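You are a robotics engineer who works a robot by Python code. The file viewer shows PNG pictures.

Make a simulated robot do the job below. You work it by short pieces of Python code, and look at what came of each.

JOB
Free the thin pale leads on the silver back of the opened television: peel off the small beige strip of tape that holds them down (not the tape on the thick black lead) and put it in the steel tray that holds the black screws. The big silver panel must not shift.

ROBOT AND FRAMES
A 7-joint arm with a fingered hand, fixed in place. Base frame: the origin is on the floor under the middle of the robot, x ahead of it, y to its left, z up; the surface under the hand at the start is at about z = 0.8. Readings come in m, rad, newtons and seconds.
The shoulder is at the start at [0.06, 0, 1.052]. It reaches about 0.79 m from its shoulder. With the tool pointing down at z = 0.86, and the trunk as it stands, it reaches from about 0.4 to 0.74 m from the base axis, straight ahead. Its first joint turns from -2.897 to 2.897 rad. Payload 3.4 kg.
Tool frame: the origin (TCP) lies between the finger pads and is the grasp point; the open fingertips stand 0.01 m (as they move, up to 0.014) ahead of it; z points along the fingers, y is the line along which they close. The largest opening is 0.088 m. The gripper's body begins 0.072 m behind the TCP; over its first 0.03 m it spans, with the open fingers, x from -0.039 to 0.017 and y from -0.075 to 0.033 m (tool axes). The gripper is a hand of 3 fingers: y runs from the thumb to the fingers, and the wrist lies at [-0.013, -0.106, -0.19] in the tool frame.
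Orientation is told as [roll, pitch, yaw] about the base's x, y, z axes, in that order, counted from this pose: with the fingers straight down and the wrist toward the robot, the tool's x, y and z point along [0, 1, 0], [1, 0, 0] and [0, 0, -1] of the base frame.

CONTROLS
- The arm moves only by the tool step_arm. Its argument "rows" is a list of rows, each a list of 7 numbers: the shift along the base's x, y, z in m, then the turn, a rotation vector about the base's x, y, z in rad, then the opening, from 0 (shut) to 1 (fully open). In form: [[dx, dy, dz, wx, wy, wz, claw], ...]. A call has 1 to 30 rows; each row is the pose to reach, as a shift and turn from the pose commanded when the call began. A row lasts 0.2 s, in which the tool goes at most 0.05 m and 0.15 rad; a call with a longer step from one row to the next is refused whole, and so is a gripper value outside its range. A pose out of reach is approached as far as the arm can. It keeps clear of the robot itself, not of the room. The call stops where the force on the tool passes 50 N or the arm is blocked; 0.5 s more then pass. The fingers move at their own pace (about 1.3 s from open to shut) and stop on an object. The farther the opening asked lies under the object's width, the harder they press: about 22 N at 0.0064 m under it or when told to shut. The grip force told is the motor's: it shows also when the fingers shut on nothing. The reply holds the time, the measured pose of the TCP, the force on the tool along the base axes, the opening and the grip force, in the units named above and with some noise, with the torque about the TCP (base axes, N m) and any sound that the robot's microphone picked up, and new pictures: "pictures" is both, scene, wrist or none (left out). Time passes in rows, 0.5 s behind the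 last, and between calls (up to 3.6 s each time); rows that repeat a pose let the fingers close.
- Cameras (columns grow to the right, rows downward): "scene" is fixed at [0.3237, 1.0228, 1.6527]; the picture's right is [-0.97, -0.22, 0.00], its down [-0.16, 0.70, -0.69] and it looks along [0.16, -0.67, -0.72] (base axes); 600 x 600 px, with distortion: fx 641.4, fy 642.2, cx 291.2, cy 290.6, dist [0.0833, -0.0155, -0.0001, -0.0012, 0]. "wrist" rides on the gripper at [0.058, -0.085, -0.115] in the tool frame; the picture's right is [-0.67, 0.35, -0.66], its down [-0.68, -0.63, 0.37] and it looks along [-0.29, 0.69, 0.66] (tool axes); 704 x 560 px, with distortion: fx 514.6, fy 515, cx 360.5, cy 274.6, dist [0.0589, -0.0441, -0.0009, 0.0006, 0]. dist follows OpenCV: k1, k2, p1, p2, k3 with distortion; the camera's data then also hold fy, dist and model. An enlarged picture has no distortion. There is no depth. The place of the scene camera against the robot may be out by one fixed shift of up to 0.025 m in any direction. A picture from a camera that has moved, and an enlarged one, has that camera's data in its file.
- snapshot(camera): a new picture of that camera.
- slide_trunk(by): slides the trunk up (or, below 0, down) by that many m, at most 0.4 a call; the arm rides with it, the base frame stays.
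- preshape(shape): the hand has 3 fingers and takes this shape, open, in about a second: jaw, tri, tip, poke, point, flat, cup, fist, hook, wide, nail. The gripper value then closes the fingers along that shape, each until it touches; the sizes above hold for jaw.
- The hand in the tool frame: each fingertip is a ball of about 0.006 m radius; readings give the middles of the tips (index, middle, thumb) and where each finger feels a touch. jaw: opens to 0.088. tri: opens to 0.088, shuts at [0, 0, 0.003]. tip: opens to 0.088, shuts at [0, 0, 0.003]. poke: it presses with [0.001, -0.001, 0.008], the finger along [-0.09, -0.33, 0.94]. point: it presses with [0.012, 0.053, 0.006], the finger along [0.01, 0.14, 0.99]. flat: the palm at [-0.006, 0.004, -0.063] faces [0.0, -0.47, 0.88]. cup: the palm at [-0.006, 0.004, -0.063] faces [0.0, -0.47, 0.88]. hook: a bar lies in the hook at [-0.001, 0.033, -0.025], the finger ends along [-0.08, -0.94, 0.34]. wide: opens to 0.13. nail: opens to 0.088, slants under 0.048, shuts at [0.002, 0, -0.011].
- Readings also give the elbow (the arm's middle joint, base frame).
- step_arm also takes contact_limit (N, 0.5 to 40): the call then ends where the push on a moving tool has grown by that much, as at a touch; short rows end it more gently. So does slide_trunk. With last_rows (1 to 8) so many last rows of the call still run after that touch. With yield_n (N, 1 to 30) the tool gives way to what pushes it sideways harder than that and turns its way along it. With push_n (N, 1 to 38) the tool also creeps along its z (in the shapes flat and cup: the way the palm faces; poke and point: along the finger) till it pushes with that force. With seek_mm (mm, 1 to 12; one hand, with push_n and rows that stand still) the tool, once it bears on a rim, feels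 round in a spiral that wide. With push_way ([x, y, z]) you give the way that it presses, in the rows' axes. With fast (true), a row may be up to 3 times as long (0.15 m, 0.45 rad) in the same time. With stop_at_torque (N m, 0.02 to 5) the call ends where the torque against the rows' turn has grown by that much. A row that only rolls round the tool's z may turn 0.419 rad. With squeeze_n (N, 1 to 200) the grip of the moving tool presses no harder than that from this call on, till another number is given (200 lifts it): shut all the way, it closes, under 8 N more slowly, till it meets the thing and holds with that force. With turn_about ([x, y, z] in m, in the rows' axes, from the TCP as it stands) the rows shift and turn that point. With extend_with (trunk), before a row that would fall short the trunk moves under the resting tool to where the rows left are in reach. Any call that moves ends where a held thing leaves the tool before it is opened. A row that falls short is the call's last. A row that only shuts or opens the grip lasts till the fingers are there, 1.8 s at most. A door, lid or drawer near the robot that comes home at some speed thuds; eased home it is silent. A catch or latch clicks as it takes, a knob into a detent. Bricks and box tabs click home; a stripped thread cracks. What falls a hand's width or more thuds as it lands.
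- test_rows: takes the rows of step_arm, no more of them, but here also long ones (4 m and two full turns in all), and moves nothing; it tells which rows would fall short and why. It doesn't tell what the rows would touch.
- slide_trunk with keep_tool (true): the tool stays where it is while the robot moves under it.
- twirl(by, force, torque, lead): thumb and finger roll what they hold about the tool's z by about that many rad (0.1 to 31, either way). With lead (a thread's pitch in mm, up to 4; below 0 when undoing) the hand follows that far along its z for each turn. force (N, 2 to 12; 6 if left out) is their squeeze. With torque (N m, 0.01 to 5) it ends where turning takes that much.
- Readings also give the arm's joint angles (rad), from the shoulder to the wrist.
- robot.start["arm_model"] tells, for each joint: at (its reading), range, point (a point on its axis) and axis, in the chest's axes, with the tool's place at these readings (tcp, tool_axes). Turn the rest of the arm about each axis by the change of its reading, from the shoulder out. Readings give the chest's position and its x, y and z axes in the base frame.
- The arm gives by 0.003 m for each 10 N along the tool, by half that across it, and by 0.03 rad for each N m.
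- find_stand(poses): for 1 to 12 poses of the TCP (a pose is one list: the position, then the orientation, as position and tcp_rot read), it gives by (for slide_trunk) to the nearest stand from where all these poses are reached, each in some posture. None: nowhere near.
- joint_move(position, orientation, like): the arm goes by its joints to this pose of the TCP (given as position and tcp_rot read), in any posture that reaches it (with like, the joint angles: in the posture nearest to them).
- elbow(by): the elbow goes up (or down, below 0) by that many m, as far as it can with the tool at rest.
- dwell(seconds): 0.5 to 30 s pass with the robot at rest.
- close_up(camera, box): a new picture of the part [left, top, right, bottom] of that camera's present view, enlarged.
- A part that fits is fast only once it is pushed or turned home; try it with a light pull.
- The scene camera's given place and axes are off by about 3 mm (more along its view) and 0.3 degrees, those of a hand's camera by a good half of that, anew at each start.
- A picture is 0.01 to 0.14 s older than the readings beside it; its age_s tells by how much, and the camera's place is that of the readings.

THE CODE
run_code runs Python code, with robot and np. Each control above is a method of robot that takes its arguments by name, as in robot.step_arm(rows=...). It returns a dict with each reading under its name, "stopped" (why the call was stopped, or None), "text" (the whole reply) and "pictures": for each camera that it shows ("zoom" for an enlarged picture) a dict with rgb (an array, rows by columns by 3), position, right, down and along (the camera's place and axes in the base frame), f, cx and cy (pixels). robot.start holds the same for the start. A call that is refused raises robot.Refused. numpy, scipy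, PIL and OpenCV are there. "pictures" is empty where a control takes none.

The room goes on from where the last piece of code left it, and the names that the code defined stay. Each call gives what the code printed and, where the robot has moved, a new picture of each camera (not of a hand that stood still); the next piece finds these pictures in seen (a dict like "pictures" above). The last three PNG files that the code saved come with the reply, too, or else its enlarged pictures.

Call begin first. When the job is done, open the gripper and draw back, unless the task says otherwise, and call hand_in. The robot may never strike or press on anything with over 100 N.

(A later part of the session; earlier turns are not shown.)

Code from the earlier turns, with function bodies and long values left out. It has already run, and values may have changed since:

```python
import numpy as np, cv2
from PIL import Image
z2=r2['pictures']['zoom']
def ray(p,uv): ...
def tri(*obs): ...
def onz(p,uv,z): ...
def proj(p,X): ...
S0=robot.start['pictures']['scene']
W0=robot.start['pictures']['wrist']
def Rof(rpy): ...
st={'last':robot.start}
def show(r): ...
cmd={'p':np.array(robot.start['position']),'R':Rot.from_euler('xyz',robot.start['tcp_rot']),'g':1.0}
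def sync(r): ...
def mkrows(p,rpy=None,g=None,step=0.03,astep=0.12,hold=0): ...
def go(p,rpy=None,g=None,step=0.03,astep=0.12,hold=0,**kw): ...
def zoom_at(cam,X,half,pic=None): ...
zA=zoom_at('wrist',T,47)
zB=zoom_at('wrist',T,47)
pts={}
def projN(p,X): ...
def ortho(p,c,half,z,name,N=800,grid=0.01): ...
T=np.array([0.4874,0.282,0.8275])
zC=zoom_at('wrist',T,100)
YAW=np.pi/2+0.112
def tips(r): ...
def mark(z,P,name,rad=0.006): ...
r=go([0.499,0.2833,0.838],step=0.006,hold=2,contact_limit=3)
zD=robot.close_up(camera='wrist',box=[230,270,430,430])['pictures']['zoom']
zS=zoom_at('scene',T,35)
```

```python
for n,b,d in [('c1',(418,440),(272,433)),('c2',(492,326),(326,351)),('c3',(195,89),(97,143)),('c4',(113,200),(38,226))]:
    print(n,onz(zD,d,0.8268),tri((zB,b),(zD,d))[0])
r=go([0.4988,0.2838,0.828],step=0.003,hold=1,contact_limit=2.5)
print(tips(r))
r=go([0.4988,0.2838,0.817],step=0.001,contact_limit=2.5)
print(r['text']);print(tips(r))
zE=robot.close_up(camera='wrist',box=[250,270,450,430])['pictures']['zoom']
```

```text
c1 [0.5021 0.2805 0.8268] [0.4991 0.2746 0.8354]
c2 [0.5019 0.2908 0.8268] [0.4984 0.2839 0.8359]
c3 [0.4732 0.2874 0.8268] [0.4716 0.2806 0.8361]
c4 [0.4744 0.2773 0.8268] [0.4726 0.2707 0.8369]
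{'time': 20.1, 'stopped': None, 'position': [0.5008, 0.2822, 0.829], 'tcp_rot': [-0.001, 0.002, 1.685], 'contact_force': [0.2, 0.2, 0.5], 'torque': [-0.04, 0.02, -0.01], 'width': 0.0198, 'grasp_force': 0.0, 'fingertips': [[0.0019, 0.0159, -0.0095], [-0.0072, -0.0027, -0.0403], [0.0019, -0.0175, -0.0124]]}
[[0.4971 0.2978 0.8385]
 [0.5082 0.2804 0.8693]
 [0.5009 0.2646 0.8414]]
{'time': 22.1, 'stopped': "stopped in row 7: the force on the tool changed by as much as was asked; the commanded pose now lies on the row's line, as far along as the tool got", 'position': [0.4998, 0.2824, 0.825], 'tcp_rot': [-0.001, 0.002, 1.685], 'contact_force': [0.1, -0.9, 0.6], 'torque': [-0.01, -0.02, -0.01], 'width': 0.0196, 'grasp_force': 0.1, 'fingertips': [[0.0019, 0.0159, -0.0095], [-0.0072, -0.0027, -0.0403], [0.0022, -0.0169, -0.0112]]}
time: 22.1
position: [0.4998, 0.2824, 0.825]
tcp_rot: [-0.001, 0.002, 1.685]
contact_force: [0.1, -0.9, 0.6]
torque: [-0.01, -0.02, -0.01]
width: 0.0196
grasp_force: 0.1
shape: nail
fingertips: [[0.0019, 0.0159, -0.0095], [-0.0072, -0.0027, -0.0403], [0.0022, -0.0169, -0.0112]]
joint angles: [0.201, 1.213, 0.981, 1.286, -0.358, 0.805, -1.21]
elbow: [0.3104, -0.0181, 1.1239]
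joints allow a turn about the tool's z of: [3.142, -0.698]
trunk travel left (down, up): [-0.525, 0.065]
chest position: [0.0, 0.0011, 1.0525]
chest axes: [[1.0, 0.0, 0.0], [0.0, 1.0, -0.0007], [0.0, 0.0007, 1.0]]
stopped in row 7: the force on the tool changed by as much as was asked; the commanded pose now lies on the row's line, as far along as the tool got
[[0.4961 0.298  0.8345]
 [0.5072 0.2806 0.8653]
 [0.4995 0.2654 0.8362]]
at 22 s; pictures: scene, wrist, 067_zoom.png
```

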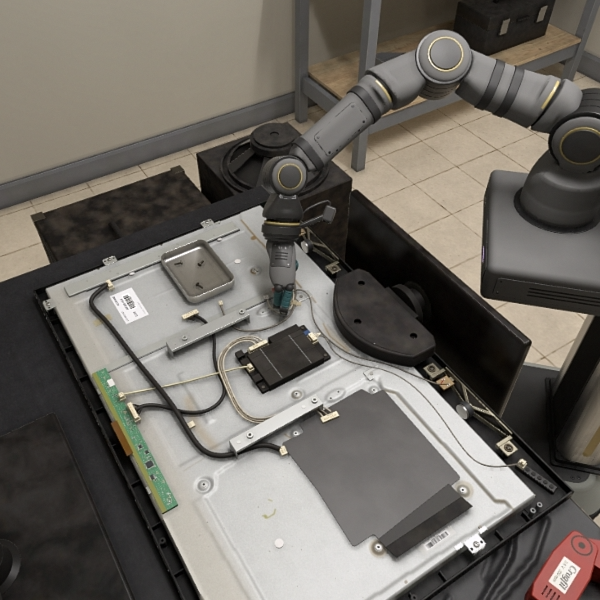

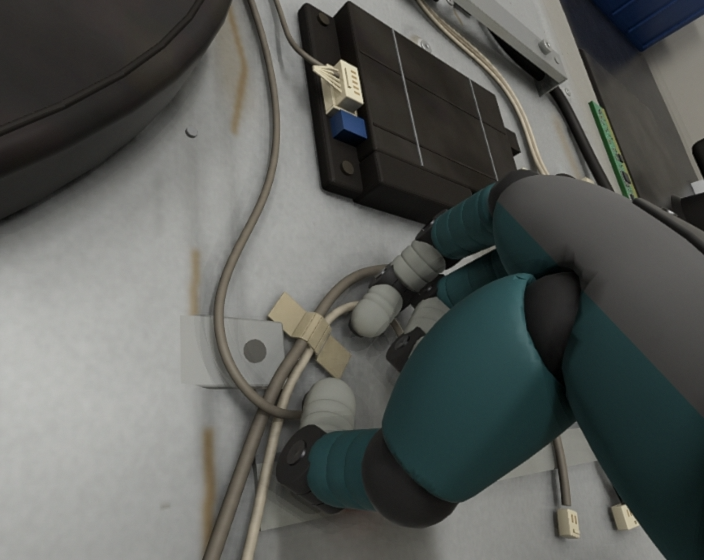

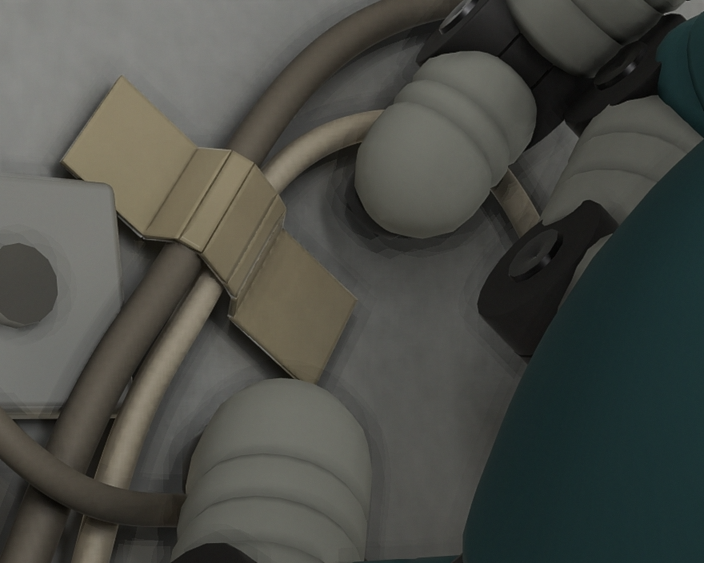

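```python
E={'c3':(121,76),'c4':(62,160),'c2':(357,299),'c1':(314,386)}
D={'c1':(272,433),'c2':(326,351),'c3':(97,143),'c4':(38,226)}
B={'c1':(418,440),'c2':(492,326),'c3':(195,89),'c4':(113,200)}
for z in [0.8268,0.828,0.829,0.831]:
    P={n:onz(zE,E[n],z) for n in E}
    print(z,np.mean(list(P.values()),0),np.linalg.norm(P['c2']-P['c3']),np.linalg.norm(P['c4']-P['c3']))
for n in E: print(n,tri((zE,E[n]),(zD,D[n]))[0],tri((zE,E[n]),(zB,B[n]))[0])
print(np.linalg.norm(pts['c2']-pts['c3']),np.linalg.norm(pts['c4']-pts['c3']))
r=show(robot.dwell(seconds=1))
mark(zE,tips(r)[[0,2]],'m.png')
```

```text
0.8268 [0.4861 0.2846 0.8268] 0.02868843571949781 0.010129444340133431
0.828 [0.4857 0.2836 0.828 ] 0.02838959784741964 0.010023929294923692
0.829 [0.4854 0.2828 0.829 ] 0.028140566287354573 0.009936000090582367
0.831 [0.4848 0.2812 0.831 ] 0.0276425031672244 0.009760141681899433
c3 [0.4717 0.2854 0.8297] [0.4708 0.2813 0.8347]
c4 [0.4729 0.2755 0.8297] [0.4718 0.2715 0.8352]
c2 [0.5018 0.293  0.8243] [0.4985 0.2863 0.8321]
c1 [0.5002 0.2786 0.8301] [0.4989 0.2757 0.8337]
0.028077015981915067 0.010091621160187287
{'time': 23.1, 'stopped': None, 'position': [0.4999, 0.2823, 0.8249], 'tcp_rot': [-0.001, 0.004, 1.685], 'contact_force': [-0.5, -0.6, 1.1], 'torque': [-0.01, 0.02, -0.01], 'width': 0.0194, 'grasp_force': 0.0, 'fingertips': [[0.0019, 0.0159, -0.0095], [-0.0072, -0.0027, -0.0403], [0.003, -0.0162, -0.0109]]}
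at 23 s; pictures: scene, wrist, m.png
```

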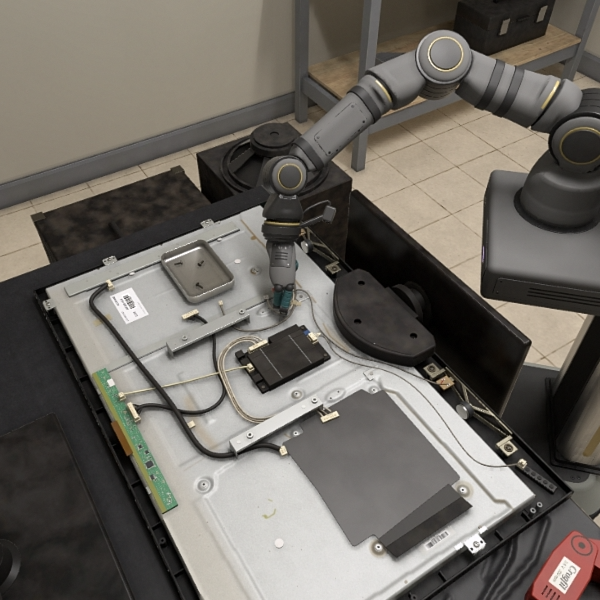

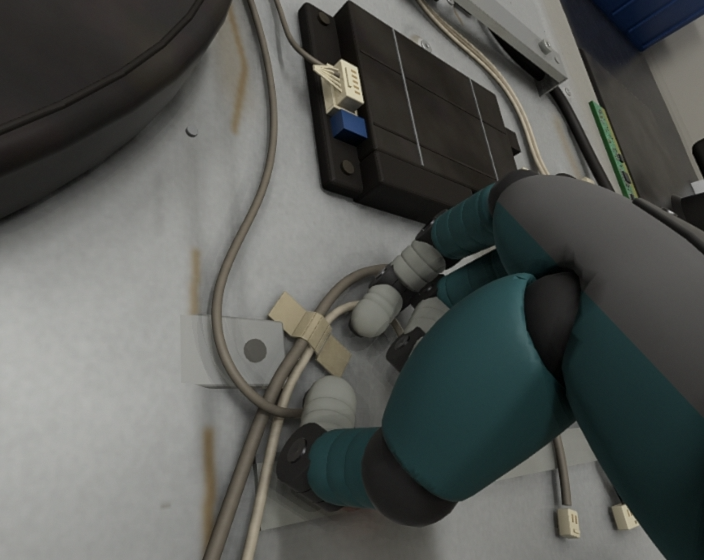

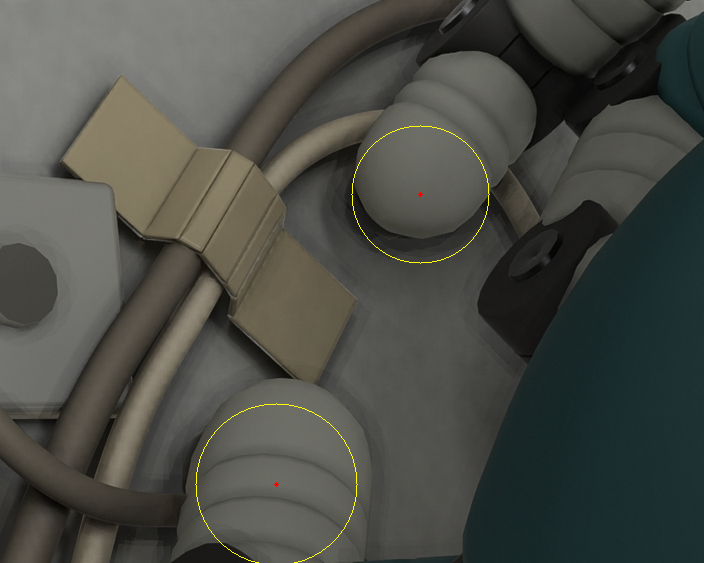

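```python
def camtool(p,r):
    R=Rof(r['tcp_rot']);return R.T@(p['position']-np.array(r['position'])),R.T@np.array([p['right'],p['down'],p['along']]).T
print(camtool(W0,robot.start))
print(camtool(zE,r));print(camtool(seen['wrist'],r))
print(camtool(zD,{'position':[0.4992, 0.2831, 0.8402],'tcp_rot':[-0.001, 0.002, 1.685]}))
print(camtool(zB,{'position':[0.4901, 0.2691, 0.9183],'tcp_rot':[-0.003, 0.002, 1.666]}))
print(camtool(zA,{'position':[0.4721, 0.2815, 0.9496],'tcp_rot':[-0.001, 0.003, 0.093]}))
for z in (zD,zE): print({a:b for a,b in z.items() if a!='rgb'})
```

```text
(array([ 0.0571, -0.0849, -0.116 ]), array([[-0.6713, -0.6845, -0.284 ],
       [ 0.3481, -0.6295,  0.6947],
       [-0.6544,  0.3676,  0.661 ]]))
(array([ 0.0587, -0.0842, -0.1168]), array([[-0.6717, -0.6844, -0.2838],
       [ 0.3479, -0.6295,  0.6947],
       [-0.6541,  0.3678,  0.6609]]))
(array([ 0.0586, -0.0843, -0.1167]), array([[-0.6716, -0.6845, -0.2838],
       [ 0.3479, -0.6295,  0.6946],
       [-0.6542,  0.3677,  0.6609]]))
(array([ 0.0568, -0.0848, -0.1166]), array([[-0.6713, -0.6845, -0.284 ],
       [ 0.3497, -0.6304,  0.693 ],
       [-0.6535,  0.366 ,  0.6626]]))
(array([ 0.0563, -0.0855, -0.1169]), array([[-0.6695, -0.6865, -0.2837],
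       [ 0.3498, -0.6283,  0.6948],
       [-0.6554,  0.3659,  0.6609]]))
(array([ 0.0569, -0.0863, -0.1156]), array([[-0.6684, -0.6868, -0.2856],
       [ 0.3487, -0.6285,  0.6952],
       [-0.6569,  0.3652,  0.6597]]))
{'position': array([0.4523, 0.1926, 0.9569]), 'right': array([0.6263, 0.4251, 0.6535]), 'down': array([ 0.7523, -0.549 , -0.3641]), 'along': array([ 0.204 ,  0.7196, -0.6637]), 'f': 1815.4, 'cx': 458.9, 'cy': 16.9, 'age_s': 0.044}
{'position': array([0.451 , 0.1924, 0.942 ]), 'right': array([0.6267, 0.4247, 0.6534]), 'down': array([ 0.7522, -0.5488, -0.3646]), 'along': array([ 0.2037,  0.72  , -0.6634]), 'f': 1815.4, 'cx': 388.7, 'cy': 16.9, 'age_s': 0.043}
at 23 s; pictures: none, as the robot has not moved
```

```python
r=robot.step_arm(rows=[[0,0,0,0,0,0,0.22]]*4,push_n=3);show(r);print(r['text'])
r=robot.step_arm(rows=[[0,0,0,0,0,0,0.0]]*8,push_n=3,squeeze_n=5);show(r);print(r['text'])
cmd['g']=0.0;sync(r)
zF=robot.close_up(camera='wrist',box=[250,270,450,430])['pictures']['zoom']
zS=zoom_at('scene',T+[0.005,0,0],35)
```

```text
{'time': 24.2, 'stopped': None, 'position': [0.4994, 0.2825, 0.8246], 'tcp_rot': [-0.001, 0.002, 1.685], 'contact_force': [0.1, -1.0, 1.4], 'torque': [-0.03, 0.0, -0.02], 'width': 0.0197, 'grasp_force': 0.1, 'fingertips': [[0.0019, 0.0159, -0.0095], [-0.0072, -0.0027, -0.0403], [0.0013, -0.0158, -0.0123]]}
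time: 24.2
position: [0.4994, 0.2825, 0.8246]
tcp_rot: [-0.001, 0.002, 1.685]
contact_force: [0.1, -1.0, 1.4]
mean force: [-0.34, -0.11, 2.11]
torque: [-0.03, 0.0, -0.02]
width: 0.0197
grasp_force: 0.1
shape: nail
fingertips: [[0.0019, 0.0159, -0.0095], [-0.0072, -0.0027, -0.0403], [0.0013, -0.0158, -0.0123]]
touch: [[0.0051, 0.0131, -0.004], -, -]
joint angles: [0.201, 1.213, 0.981, 1.288, -0.358, 0.803, -1.21]
elbow: [0.3104, -0.0181, 1.1239]
joints allow a turn about the tool's z of: [3.142, -0.698]
trunk travel left (down, up): [-0.525, 0.065]
chest position: [0.0, 0.0011, 1.0525]
chest axes: [[1.0, 0.0, 0.0], [0.0, 1.0, -0.0007], [0.0, 0.0007, 1.0]]
{'time': 27.3, 'stopped': None, 'position': [0.4997, 0.283, 0.8246], 'tcp_rot': [-0.001, 0.002, 1.683], 'contact_force': [1.1, 1.6, 3.0], 'torque': [0.01, 0.01, -0.02], 'width': 0.0002, 'grasp_force': 4.9, 'fingertips': [[0.0031, 0.0083, -0.0117], [-0.0064, -0.0022, -0.0471], [0.0022, -0.0006, -0.0126]]}
time: 27.3
position: [0.4997, 0.283, 0.8246]
tcp_rot: [-0.001, 0.002, 1.683]
contact_force: [1.1, 1.6, 3.0]
mean force: [0.68, 1.05, 2.46]
torque: [0.01, 0.01, -0.02]
width: 0.0002
grasp_force: 4.9
shape: nail
fingertips: [[0.0031, 0.0083, -0.0117], [-0.0064, -0.0022, -0.0471], [0.0022, -0.0006, -0.0126]]
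joint angles: [0.199, 1.216, 0.979, 1.285, -0.356, 0.803, -1.21]
elbow: [0.3104, -0.0181, 1.1239]
joints allow a turn about the tool's z of: [3.142, -0.698]
trunk travel left (down, up): [-0.525, 0.065]
chest position: [-0.0001, 0.0013, 1.0526]
chest axes: [[1.0, 0.0, 0.0001], [0.0, 1.0, -0.0008], [-0.0001, 0.0008, 1.0]]
at 27 s; pictures: scene, wrist, 073_zoom.png, 075_zoom.png
```

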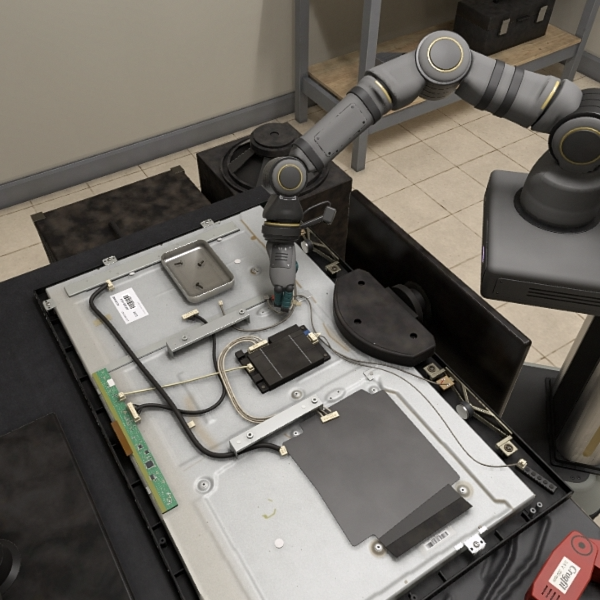

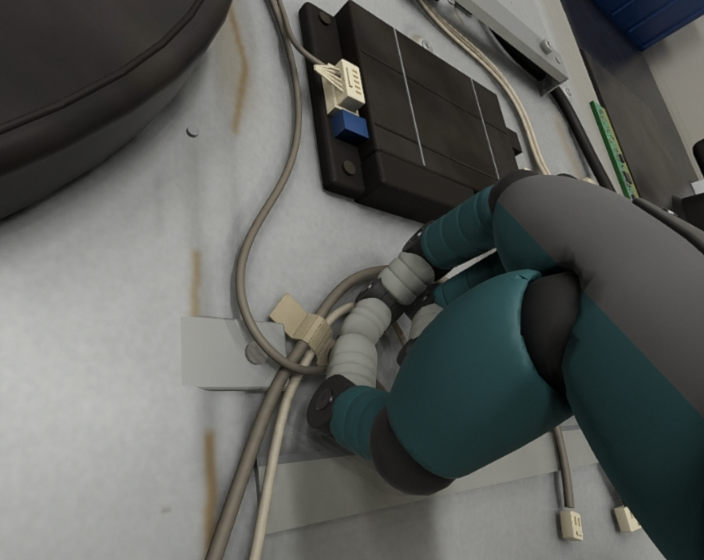

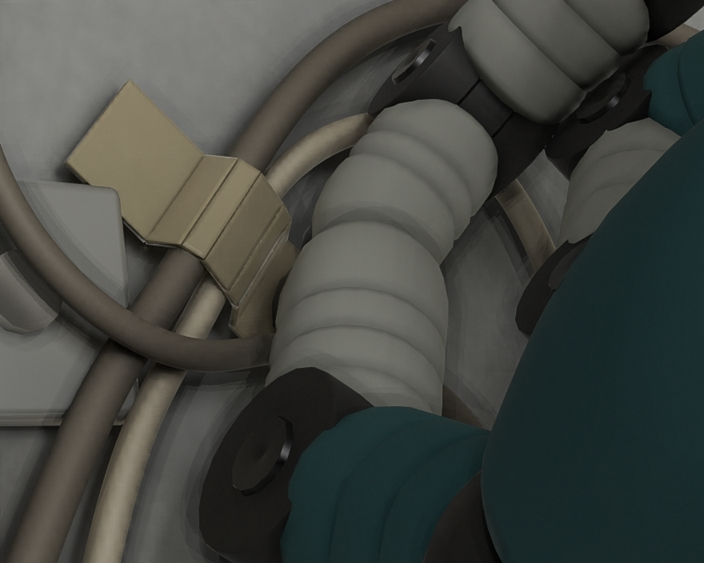

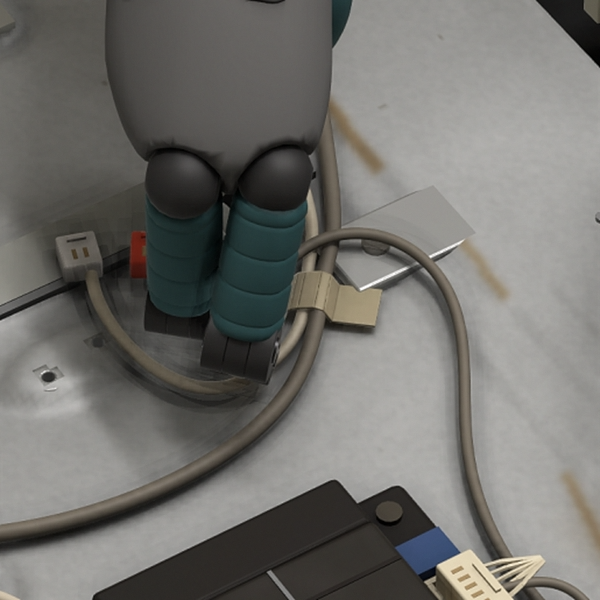

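```python
def rel(d,g=None,n=1,hold=0,w=(0,0,0),**kw):
    g=cmd['g'] if g is None else g
    d=np.array(d,float);w=np.array(w,float)
    rows=[list(map(float,[*(d*i/n),*(w*i/n),g])) for i in range(1,n+1)]
    r=robot.step_arm(rows=rows+[rows[-1]]*hold,**kw)
    cmd['g']=g;sync(r);st['last']=r
    print({k:r.get(k) for k in ['time','stopped','position','tcp_rot','contact_force','mean force','width','grasp_force','fingertips','touch']})
    for l in r['text'].split('\n'):
        if 'sound' in l or 'heard' in l: print(l)
    return r
def wz(box=(250,270,450,430)): return robot.close_up(camera='wrist',box=list(box))['pictures']['zoom']
r=rel([0,0,0.003],n=3,hold=3)
zG=wz()
r=rel([0,0,0.004],n=3,hold=3)
zH=wz()
```

```text
{'time': 28.6, 'stopped': None, 'position': [0.4997, 0.2831, 0.8256], 'tcp_rot': [-0.001, 0.002, 1.685], 'contact_force': [0.8, 0.3, 0.0], 'mean force': [0.12, 0.14, 0.01], 'width': 0.0002, 'grasp_force': 4.9, 'fingertips': [[0.0025, 0.0068, -0.0107], [-0.0075, -0.0029, -0.0484], [0.0016, -0.0009, -0.0118]], 'touch': None}
{'time': 29.9, 'stopped': None, 'position': [0.5002, 0.2826, 0.8311], 'tcp_rot': [-0.001, 0.002, 1.685], 'contact_force': [-0.5, -0.2, 0.6], 'mean force': [0.37, -0.21, 0.12], 'width': 0.0002, 'grasp_force': 5.1, 'fingertips': [[0.0025, 0.0068, -0.0107], [-0.0075, -0.0029, -0.0484], [0.0016, -0.0009, -0.0118]], 'touch': None}
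at 30 s; pictures: scene, wrist, 078_zoom.png, 080_zoom.png
```

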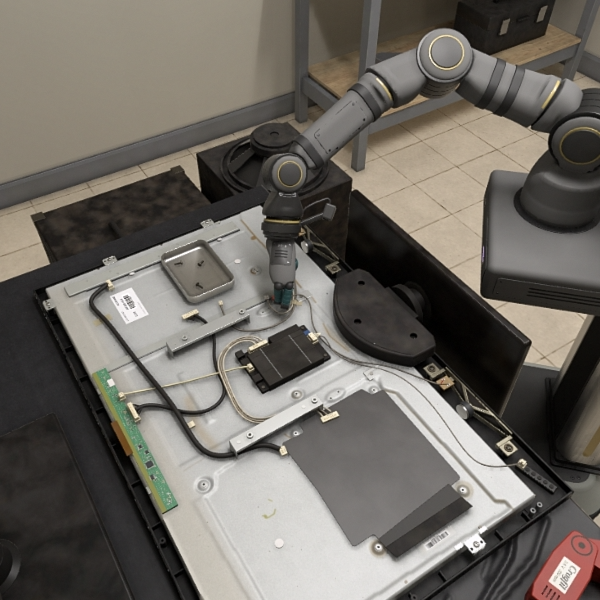

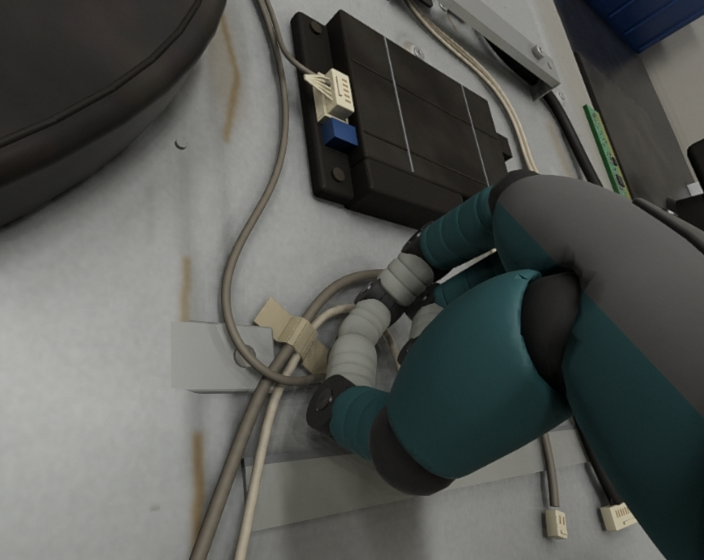

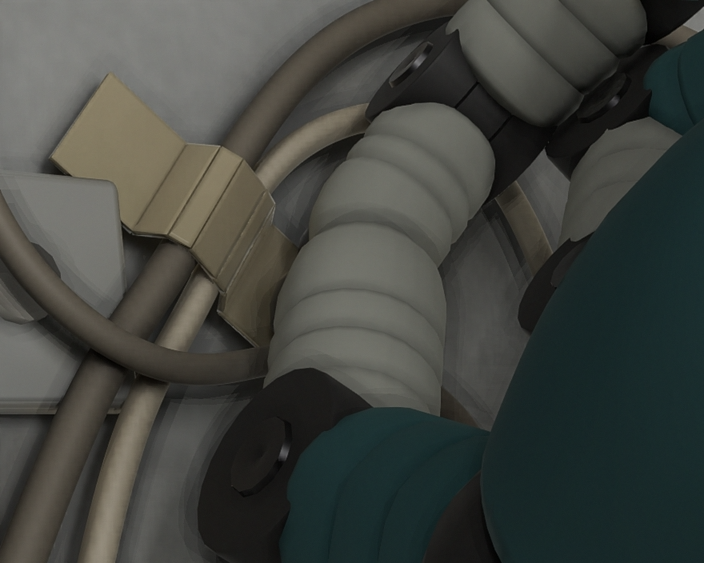

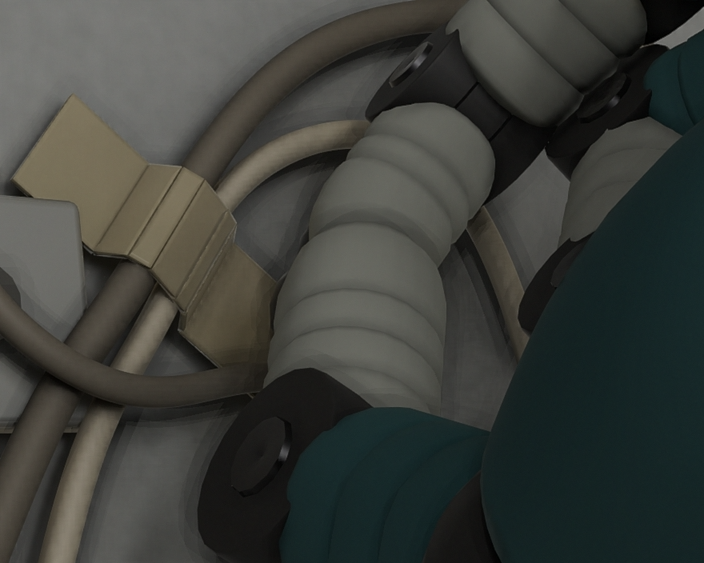

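```python
r=rel([0,0,0.015],n=3,hold=1)
r=go([0.495,0.275,0.88],g=0.4,step=0.015,hold=2)
zI=zoom_at('wrist',T,130)
ortho(zI,T,0.045,0.828,'map.png')
zS=zoom_at('scene',T+[0.005,0,0],40)
Image.fromarray(zS['rgb']).save('s.png')
Image.fromarray(zoom_at('wrist',T,50)['rgb']).save('w.png')
```

```text
{'time': 31.0, 'stopped': None, 'position': [0.4994, 0.2829, 0.844], 'tcp_rot': [-0.001, 0.002, 1.685], 'contact_force': [0.0, 0.2, -0.6], 'mean force': None, 'width': 0.0002, 'grasp_force': 5.0, 'fingertips': [[0.0025, 0.0068, -0.0107], [-0.0075, -0.0029, -0.0484], [0.0016, -0.0009, -0.0118]], 'touch': None}
{'time': 32.2, 'stopped': None, 'position': [0.4951, 0.2745, 0.8801], 'tcp_rot': [-0.001, 0.002, 1.685], 'contact_force': [-0.4, 0.6, -0.4], 'torque': [-0.02, -0.02, 0.0], 'width': 0.0351, 'grasp_force': 0.1, 'fingertips': [[0.0007, 0.0228, -0.0106], [-0.008, -0.003, -0.04], [0.0012, -0.024, -0.0123]]}
at 32 s; pictures: scene, wrist, map.png, s.png, w.png
```

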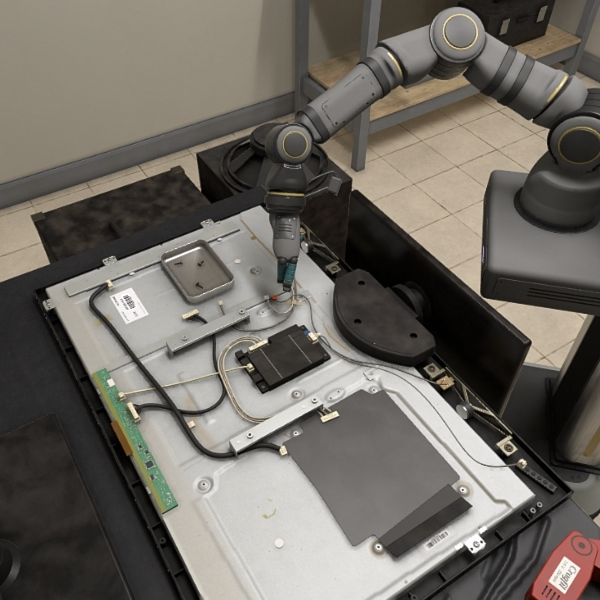

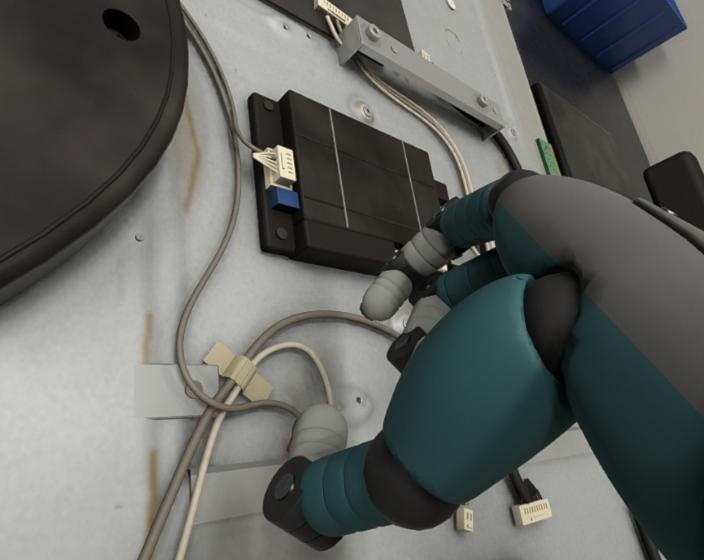

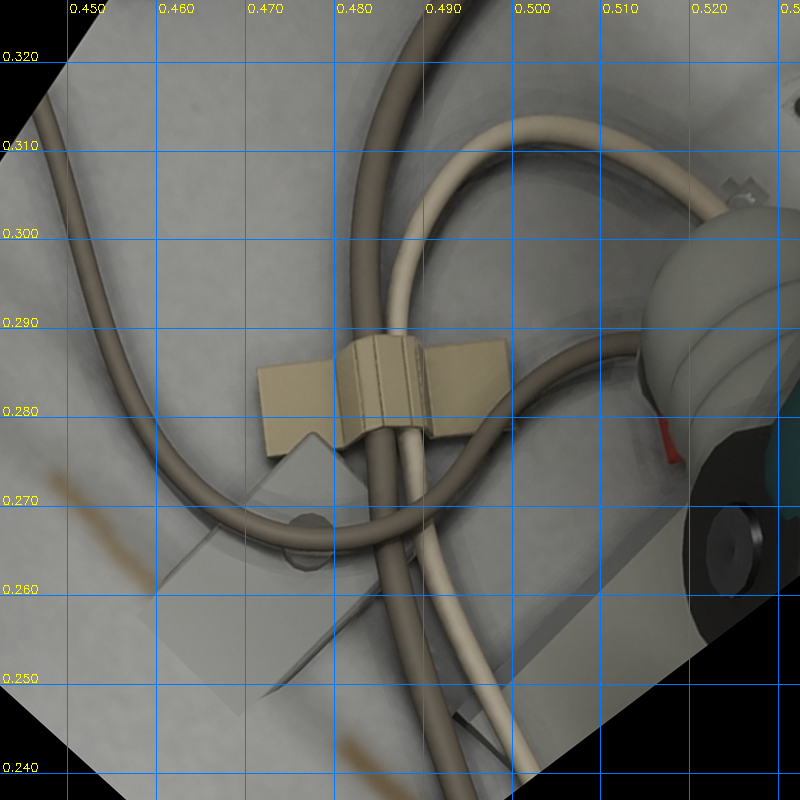

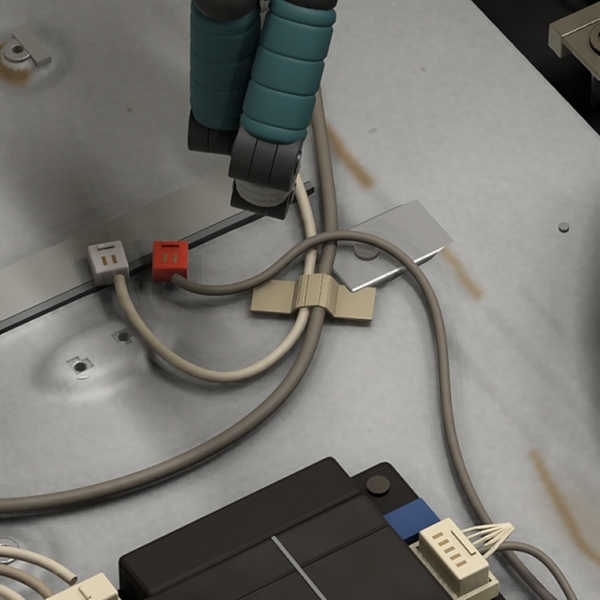

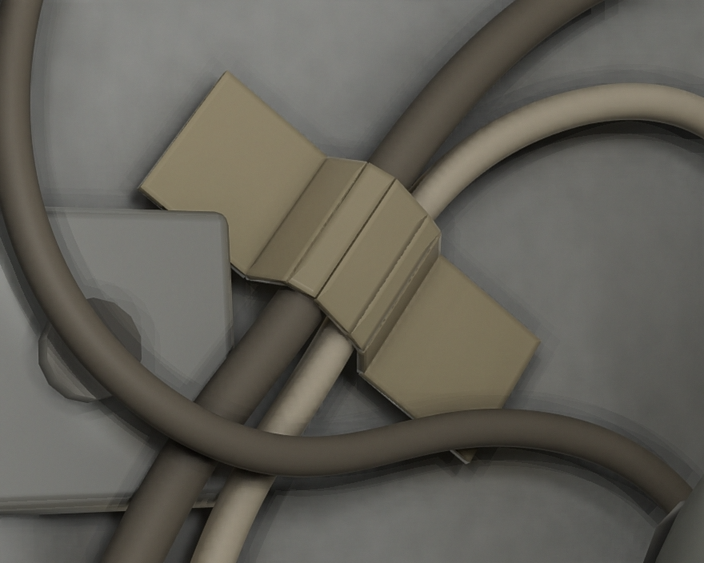

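```python
r=go([0.505,0.294,0.85],[0,0,YAW],g=0.0,step=0.015,hold=4)
r=go([0.505,0.294,0.826],step=0.004,hold=1,contact_limit=2.5)
a=wz((200,250,450,450))
r=go([0.505,0.264,0.826],step=0.003,hold=1,contact_limit=3)
b=wz((200,250,450,450))
r=go([0.503,0.270,0.835],step=0.004)
r=go([0.500,0.272,0.88],step=0.015,hold=2)
zI=zoom_at('wrist',T,130)
Image.fromarray(b['rgb']).save('b.png')
ortho(zI,T,0.045,0.828,'map.png')
zS=zoom_at('scene',T+[0.005,0,0],40)
Image.fromarray(zS['rgb']).save('s.png')
```

```text
{'time': 34.2, 'stopped': None, 'position': [0.5038, 0.2951, 0.8507], 'tcp_rot': [0.003, -0.001, 1.68], 'contact_force': [0.4, 0.2, 0.7], 'torque': [0.0, 0.02, 0.01], 'width': 0.0, 'grasp_force': 4.2, 'fingertips': [[0.0033, 0.0026, -0.0104], [-0.008, -0.003, -0.04], [0.0018, -0.0071, -0.0106]]}
{'time': 36.1, 'stopped': None, 'position': [0.5036, 0.2949, 0.8282], 'tcp_rot': [0.003, -0.001, 1.68], 'contact_force': [0.0, 0.0, -0.1], 'torque': [0.01, -0.03, 0.02], 'width': 0.0, 'grasp_force': 4.8, 'fingertips': [[0.0035, 0.0025, -0.01], [-0.0083, -0.0024, -0.0483], [0.0027, -0.0062, -0.0117]]}
{'time': 38.6, 'stopped': None, 'position': [0.5052, 0.2654, 0.8293], 'tcp_rot': [0.003, -0.001, 1.68], 'contact_force': [0.0, -0.8, 0.1], 'torque': [-0.04, 0.03, 0.04], 'width': 0.0, 'grasp_force': 5.6, 'fingertips': [[0.0043, 0.0016, -0.0109], [-0.0083, -0.0024, -0.0483], [0.0025, -0.0065, -0.0116]]}
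{'time': 39.7, 'stopped': None, 'position': [0.5032, 0.2706, 0.8357], 'tcp_rot': [0.003, -0.001, 1.68], 'contact_force': [-0.4, -0.5, -1.1], 'torque': [-0.01, 0.04, 0.03], 'width': 0.0, 'grasp_force': 5.4, 'fingertips': [[0.0043, 0.0016, -0.0109], [-0.0083, -0.0024, -0.0483], [0.0025, -0.0065, -0.0116]]}
{'time': 41.0, 'stopped': None, 'position': [0.5013, 0.2698, 0.8804], 'tcp_rot': [0.003, 0.0, 1.677], 'contact_force': [-0.2, 0.3, 0.2], 'torque': [-0.02, 0.0, 0.0], 'width': 0.0, 'grasp_force': 5.0, 'fingertips': [[0.0043, 0.0016, -0.0109], [-0.0083, -0.0024, -0.0483], [0.0025, -0.0065, -0.0116]]}
at 41 s; pictures: scene, wrist, b.png, map.png, s.png
```

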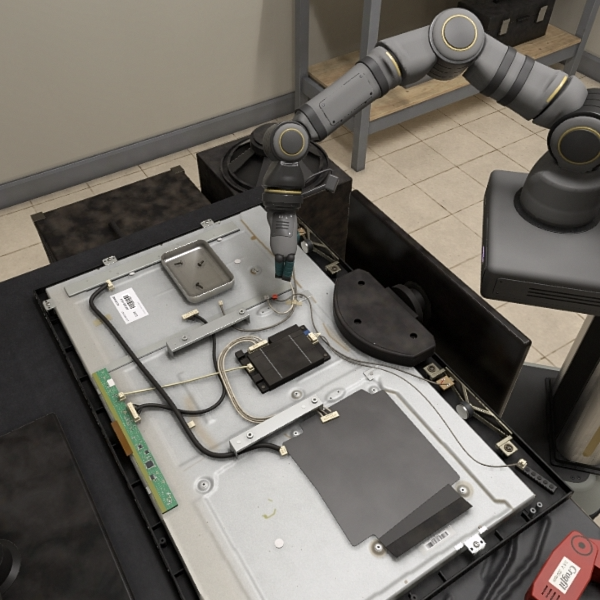

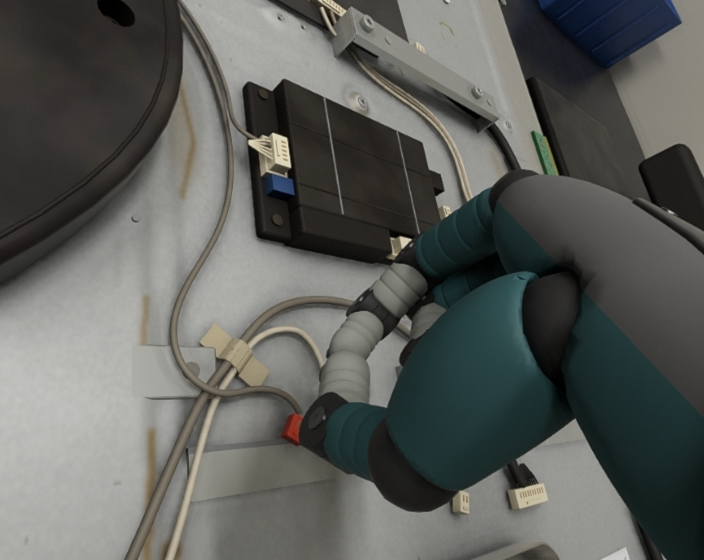

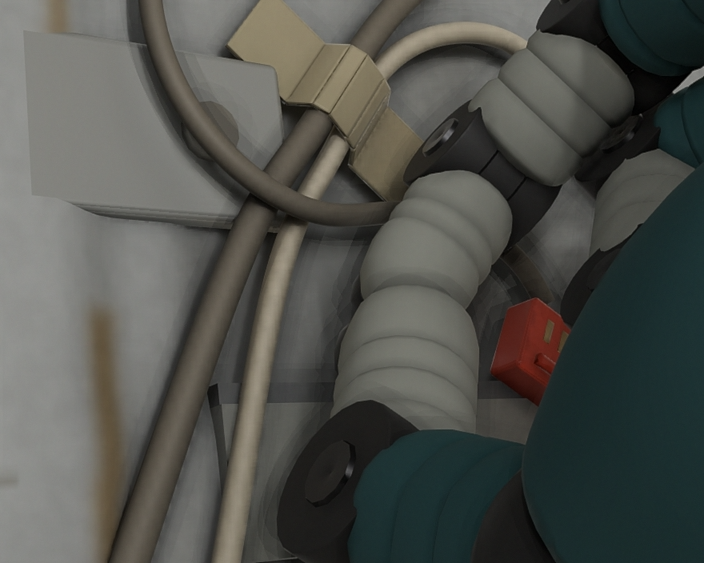

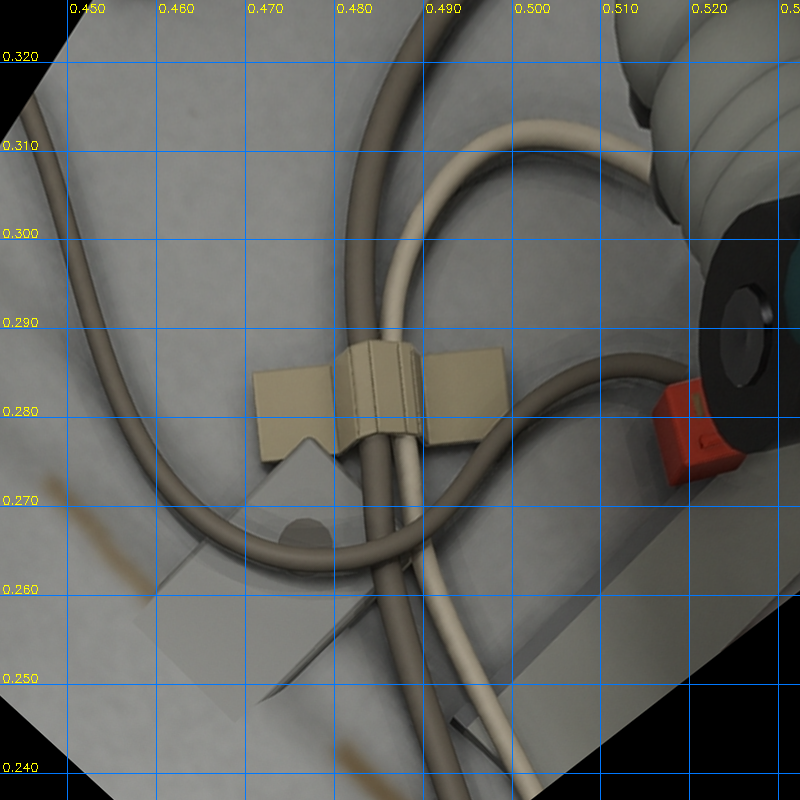

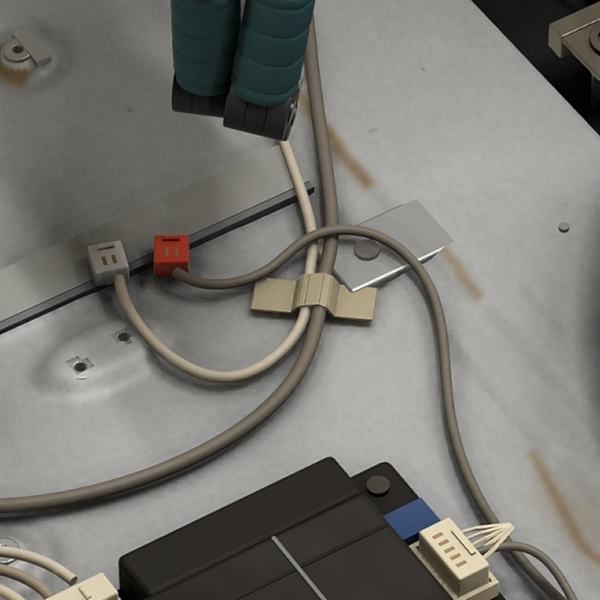

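```python
sync(st['last'])
r=go([0.503,0.293,0.84],step=0.015,hold=1)
r=go([0.503,0.293,0.831],step=0.004,hold=1,contact_limit=2.5)
r=rel([0,0,0],n=6,push_n=1.5)
a=wz((200,250,450,450))
print(tips(r))
```

```text
{'time': 42.3, 'stopped': None, 'position': [0.501, 0.2952, 0.8403], 'tcp_rot': [0.006, 0.0, 1.68], 'contact_force': [0.2, -0.4, -0.3], 'torque': [-0.01, -0.01, -0.01], 'width': 0.0, 'grasp_force': 4.9, 'fingertips': [[0.0043, 0.0016, -0.0109], [-0.0083, -0.0024, -0.0483], [0.0025, -0.0065, -0.0116]]}
{'time': 43.5, 'stopped': None, 'position': [0.5015, 0.2953, 0.8331], 'tcp_rot': [0.004, 0.0, 1.68], 'contact_force': [-0.9, -0.6, 0.0], 'torque': [0.01, 0.01, -0.01], 'width': 0.0, 'grasp_force': 4.6, 'fingertips': [[0.0043, 0.0016, -0.0109], [-0.0083, -0.0024, -0.0483], [0.0025, -0.0065, -0.0116]]}
{'time': 45.1, 'stopped': None, 'position': [0.5014, 0.2941, 0.827], 'tcp_rot': [0.004, 0.0, 1.68], 'contact_force': [0.4, -0.2, -0.4], 'mean force': [0.03, -0.01, -0.13], 'width': 0.0, 'grasp_force': 5.0, 'fingertips': [[0.0043, 0.0016, -0.0109], [-0.0083, -0.0024, -0.0483], [0.0025, -0.0065, -0.0116]], 'touch': None}
[[0.497  0.2952 0.8379]
 [0.5101 0.2926 0.8753]
 [0.4997 0.2874 0.8386]]
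at 45 s; pictures: scene, wrist, 106_zoom.png
```

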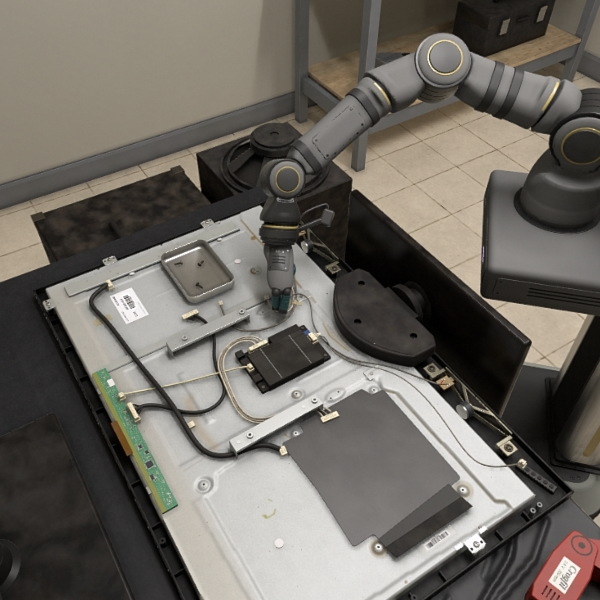

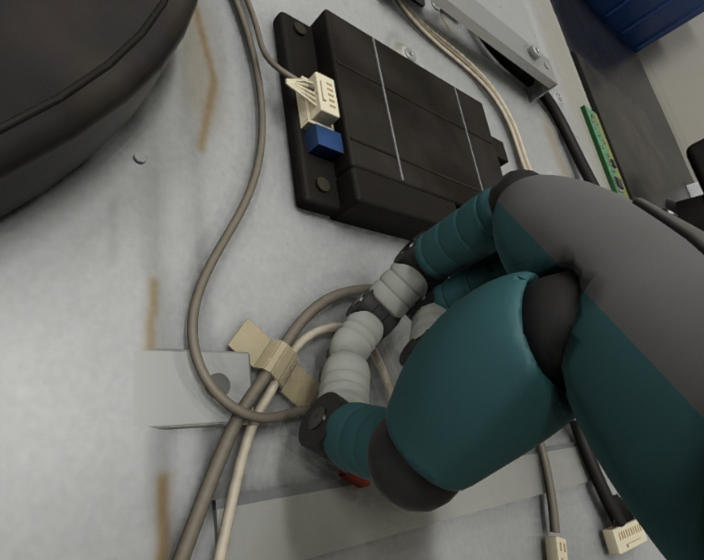

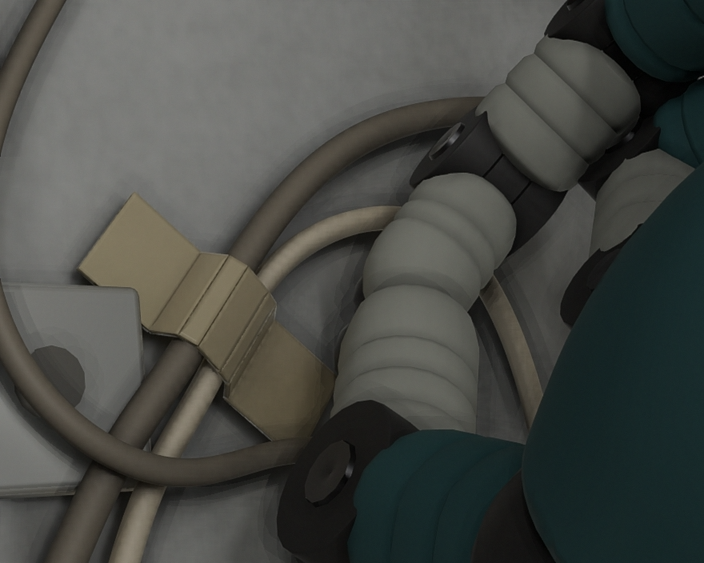

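```python
r=rel([0.003,0,0],n=2,hold=8,push_n=1.5)
print(tips(r))
r=rel([0.0,-0.022,0],n=11,hold=2,push_n=1.5)
print(tips(r))
a=wz((200,250,450,450))
zS=zoom_at('scene',T+[0.005,-0.01,0],40)
```

```text
{'time': 47.3, 'stopped': None, 'position': [0.5047, 0.2951, 0.8249], 'tcp_rot': [0.004, -0.002, 1.68], 'contact_force': [-0.6, -1.3, 3.4], 'mean force': [-0.01, 0.06, 0.6], 'width': 0.0, 'grasp_force': 4.7, 'fingertips': [[0.0036, 0.0009, -0.0108], [-0.0083, -0.0024, -0.0483], [0.0025, -0.0065, -0.0116]], 'touch': None}
[[0.5011 0.2956 0.8357]
 [0.5134 0.2935 0.8732]
 [0.503  0.2883 0.8365]]
{'time': 50.2, 'stopped': None, 'position': [0.5051, 0.2733, 0.8248], 'tcp_rot': [0.004, 0.0, 1.68], 'contact_force': [-1.1, 0.8, 2.0], 'mean force': [-0.4, 0.63, 1.53], 'width': 0.0, 'grasp_force': 4.6, 'fingertips': [[0.0036, 0.0009, -0.0108], [-0.0083, -0.0024, -0.0483], [0.0025, -0.0065, -0.0116]], 'touch': None}
[[0.5015 0.2738 0.8356]
 [0.5138 0.2718 0.8731]
 [0.5034 0.2666 0.8364]]
at 50 s; pictures: scene, wrist, 110_zoom.png, 112_zoom.png
```

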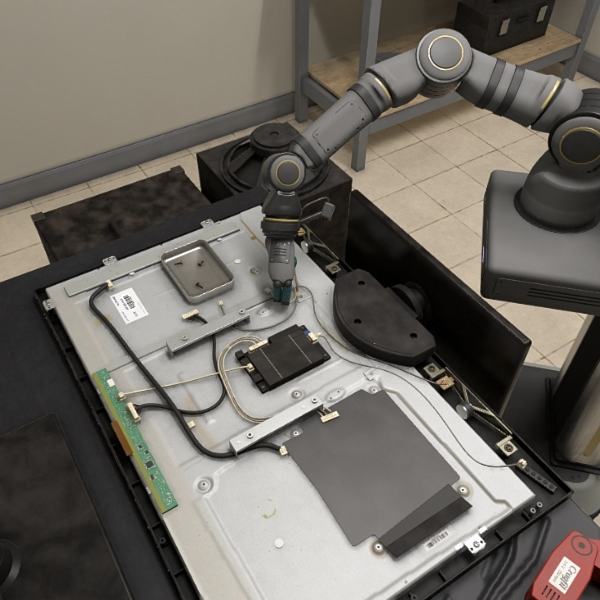

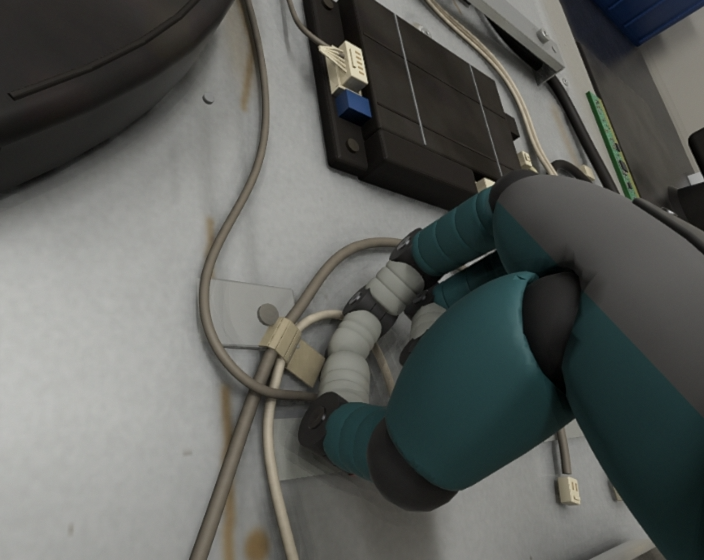

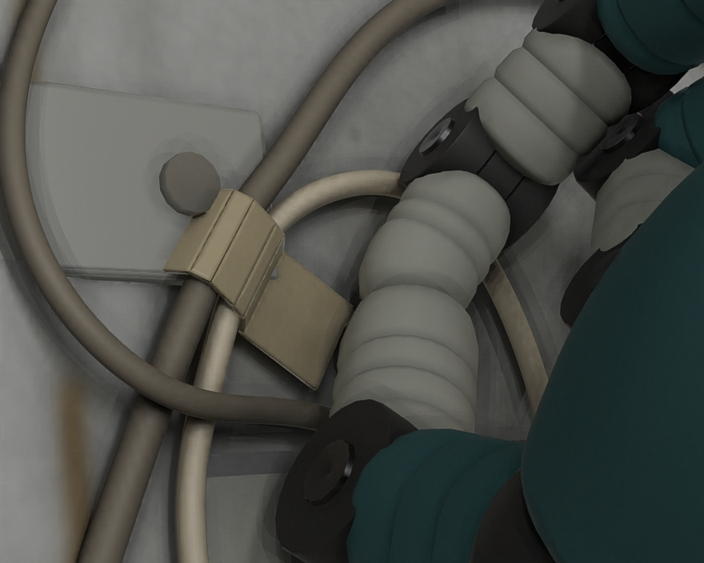

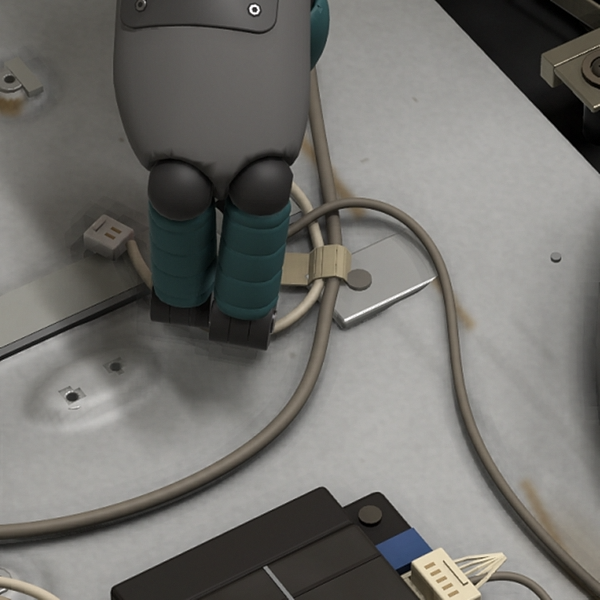

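```python
r=rel([0,0.002,0.008],n=4,hold=1)
a=wz((200,250,450,450))
r=go([0.500,0.255,0.885],g=0.4,step=0.012,hold=2)
T=np.array([0.487,0.263,0.829])
zI=zoom_at('wrist',T,150)
ortho(zI,T,0.05,0.829,'map.png')
zS=zoom_at('scene',T+[0.005,0,0],50)
Image.fromarray(zS['rgb']).save('s.png')
zJ=zoom_at('wrist',T,50)
Image.fromarray(zJ['rgb']).save('w.png')
```

```text
{'time': 51.4, 'stopped': None, 'position': [0.5039, 0.2761, 0.8312], 'tcp_rot': [0.004, 0.0, 1.68], 'contact_force': [-0.9, 0.8, 0.4], 'mean force': None, 'width': 0.0, 'grasp_force': 4.8, 'fingertips': [[0.0036, 0.0009, -0.0108], [-0.0083, -0.0024, -0.0483], [0.0025, -0.0065, -0.0116]], 'touch': None}
{'time': 53.0, 'stopped': None, 'position': [0.4981, 0.254, 0.8856], 'tcp_rot': [0.004, 0.0, 1.68], 'contact_force': [0.0, 0.2, 0.2], 'torque': [0.03, -0.02, 0.06], 'width': 0.0352, 'grasp_force': 0.1, 'fingertips': [[0.0014, 0.0237, -0.0104], [-0.0077, -0.0026, -0.0398], [0.0008, -0.0237, -0.0124]]}
at 53 s; pictures: scene, wrist, map.png, s.png, w.png
```

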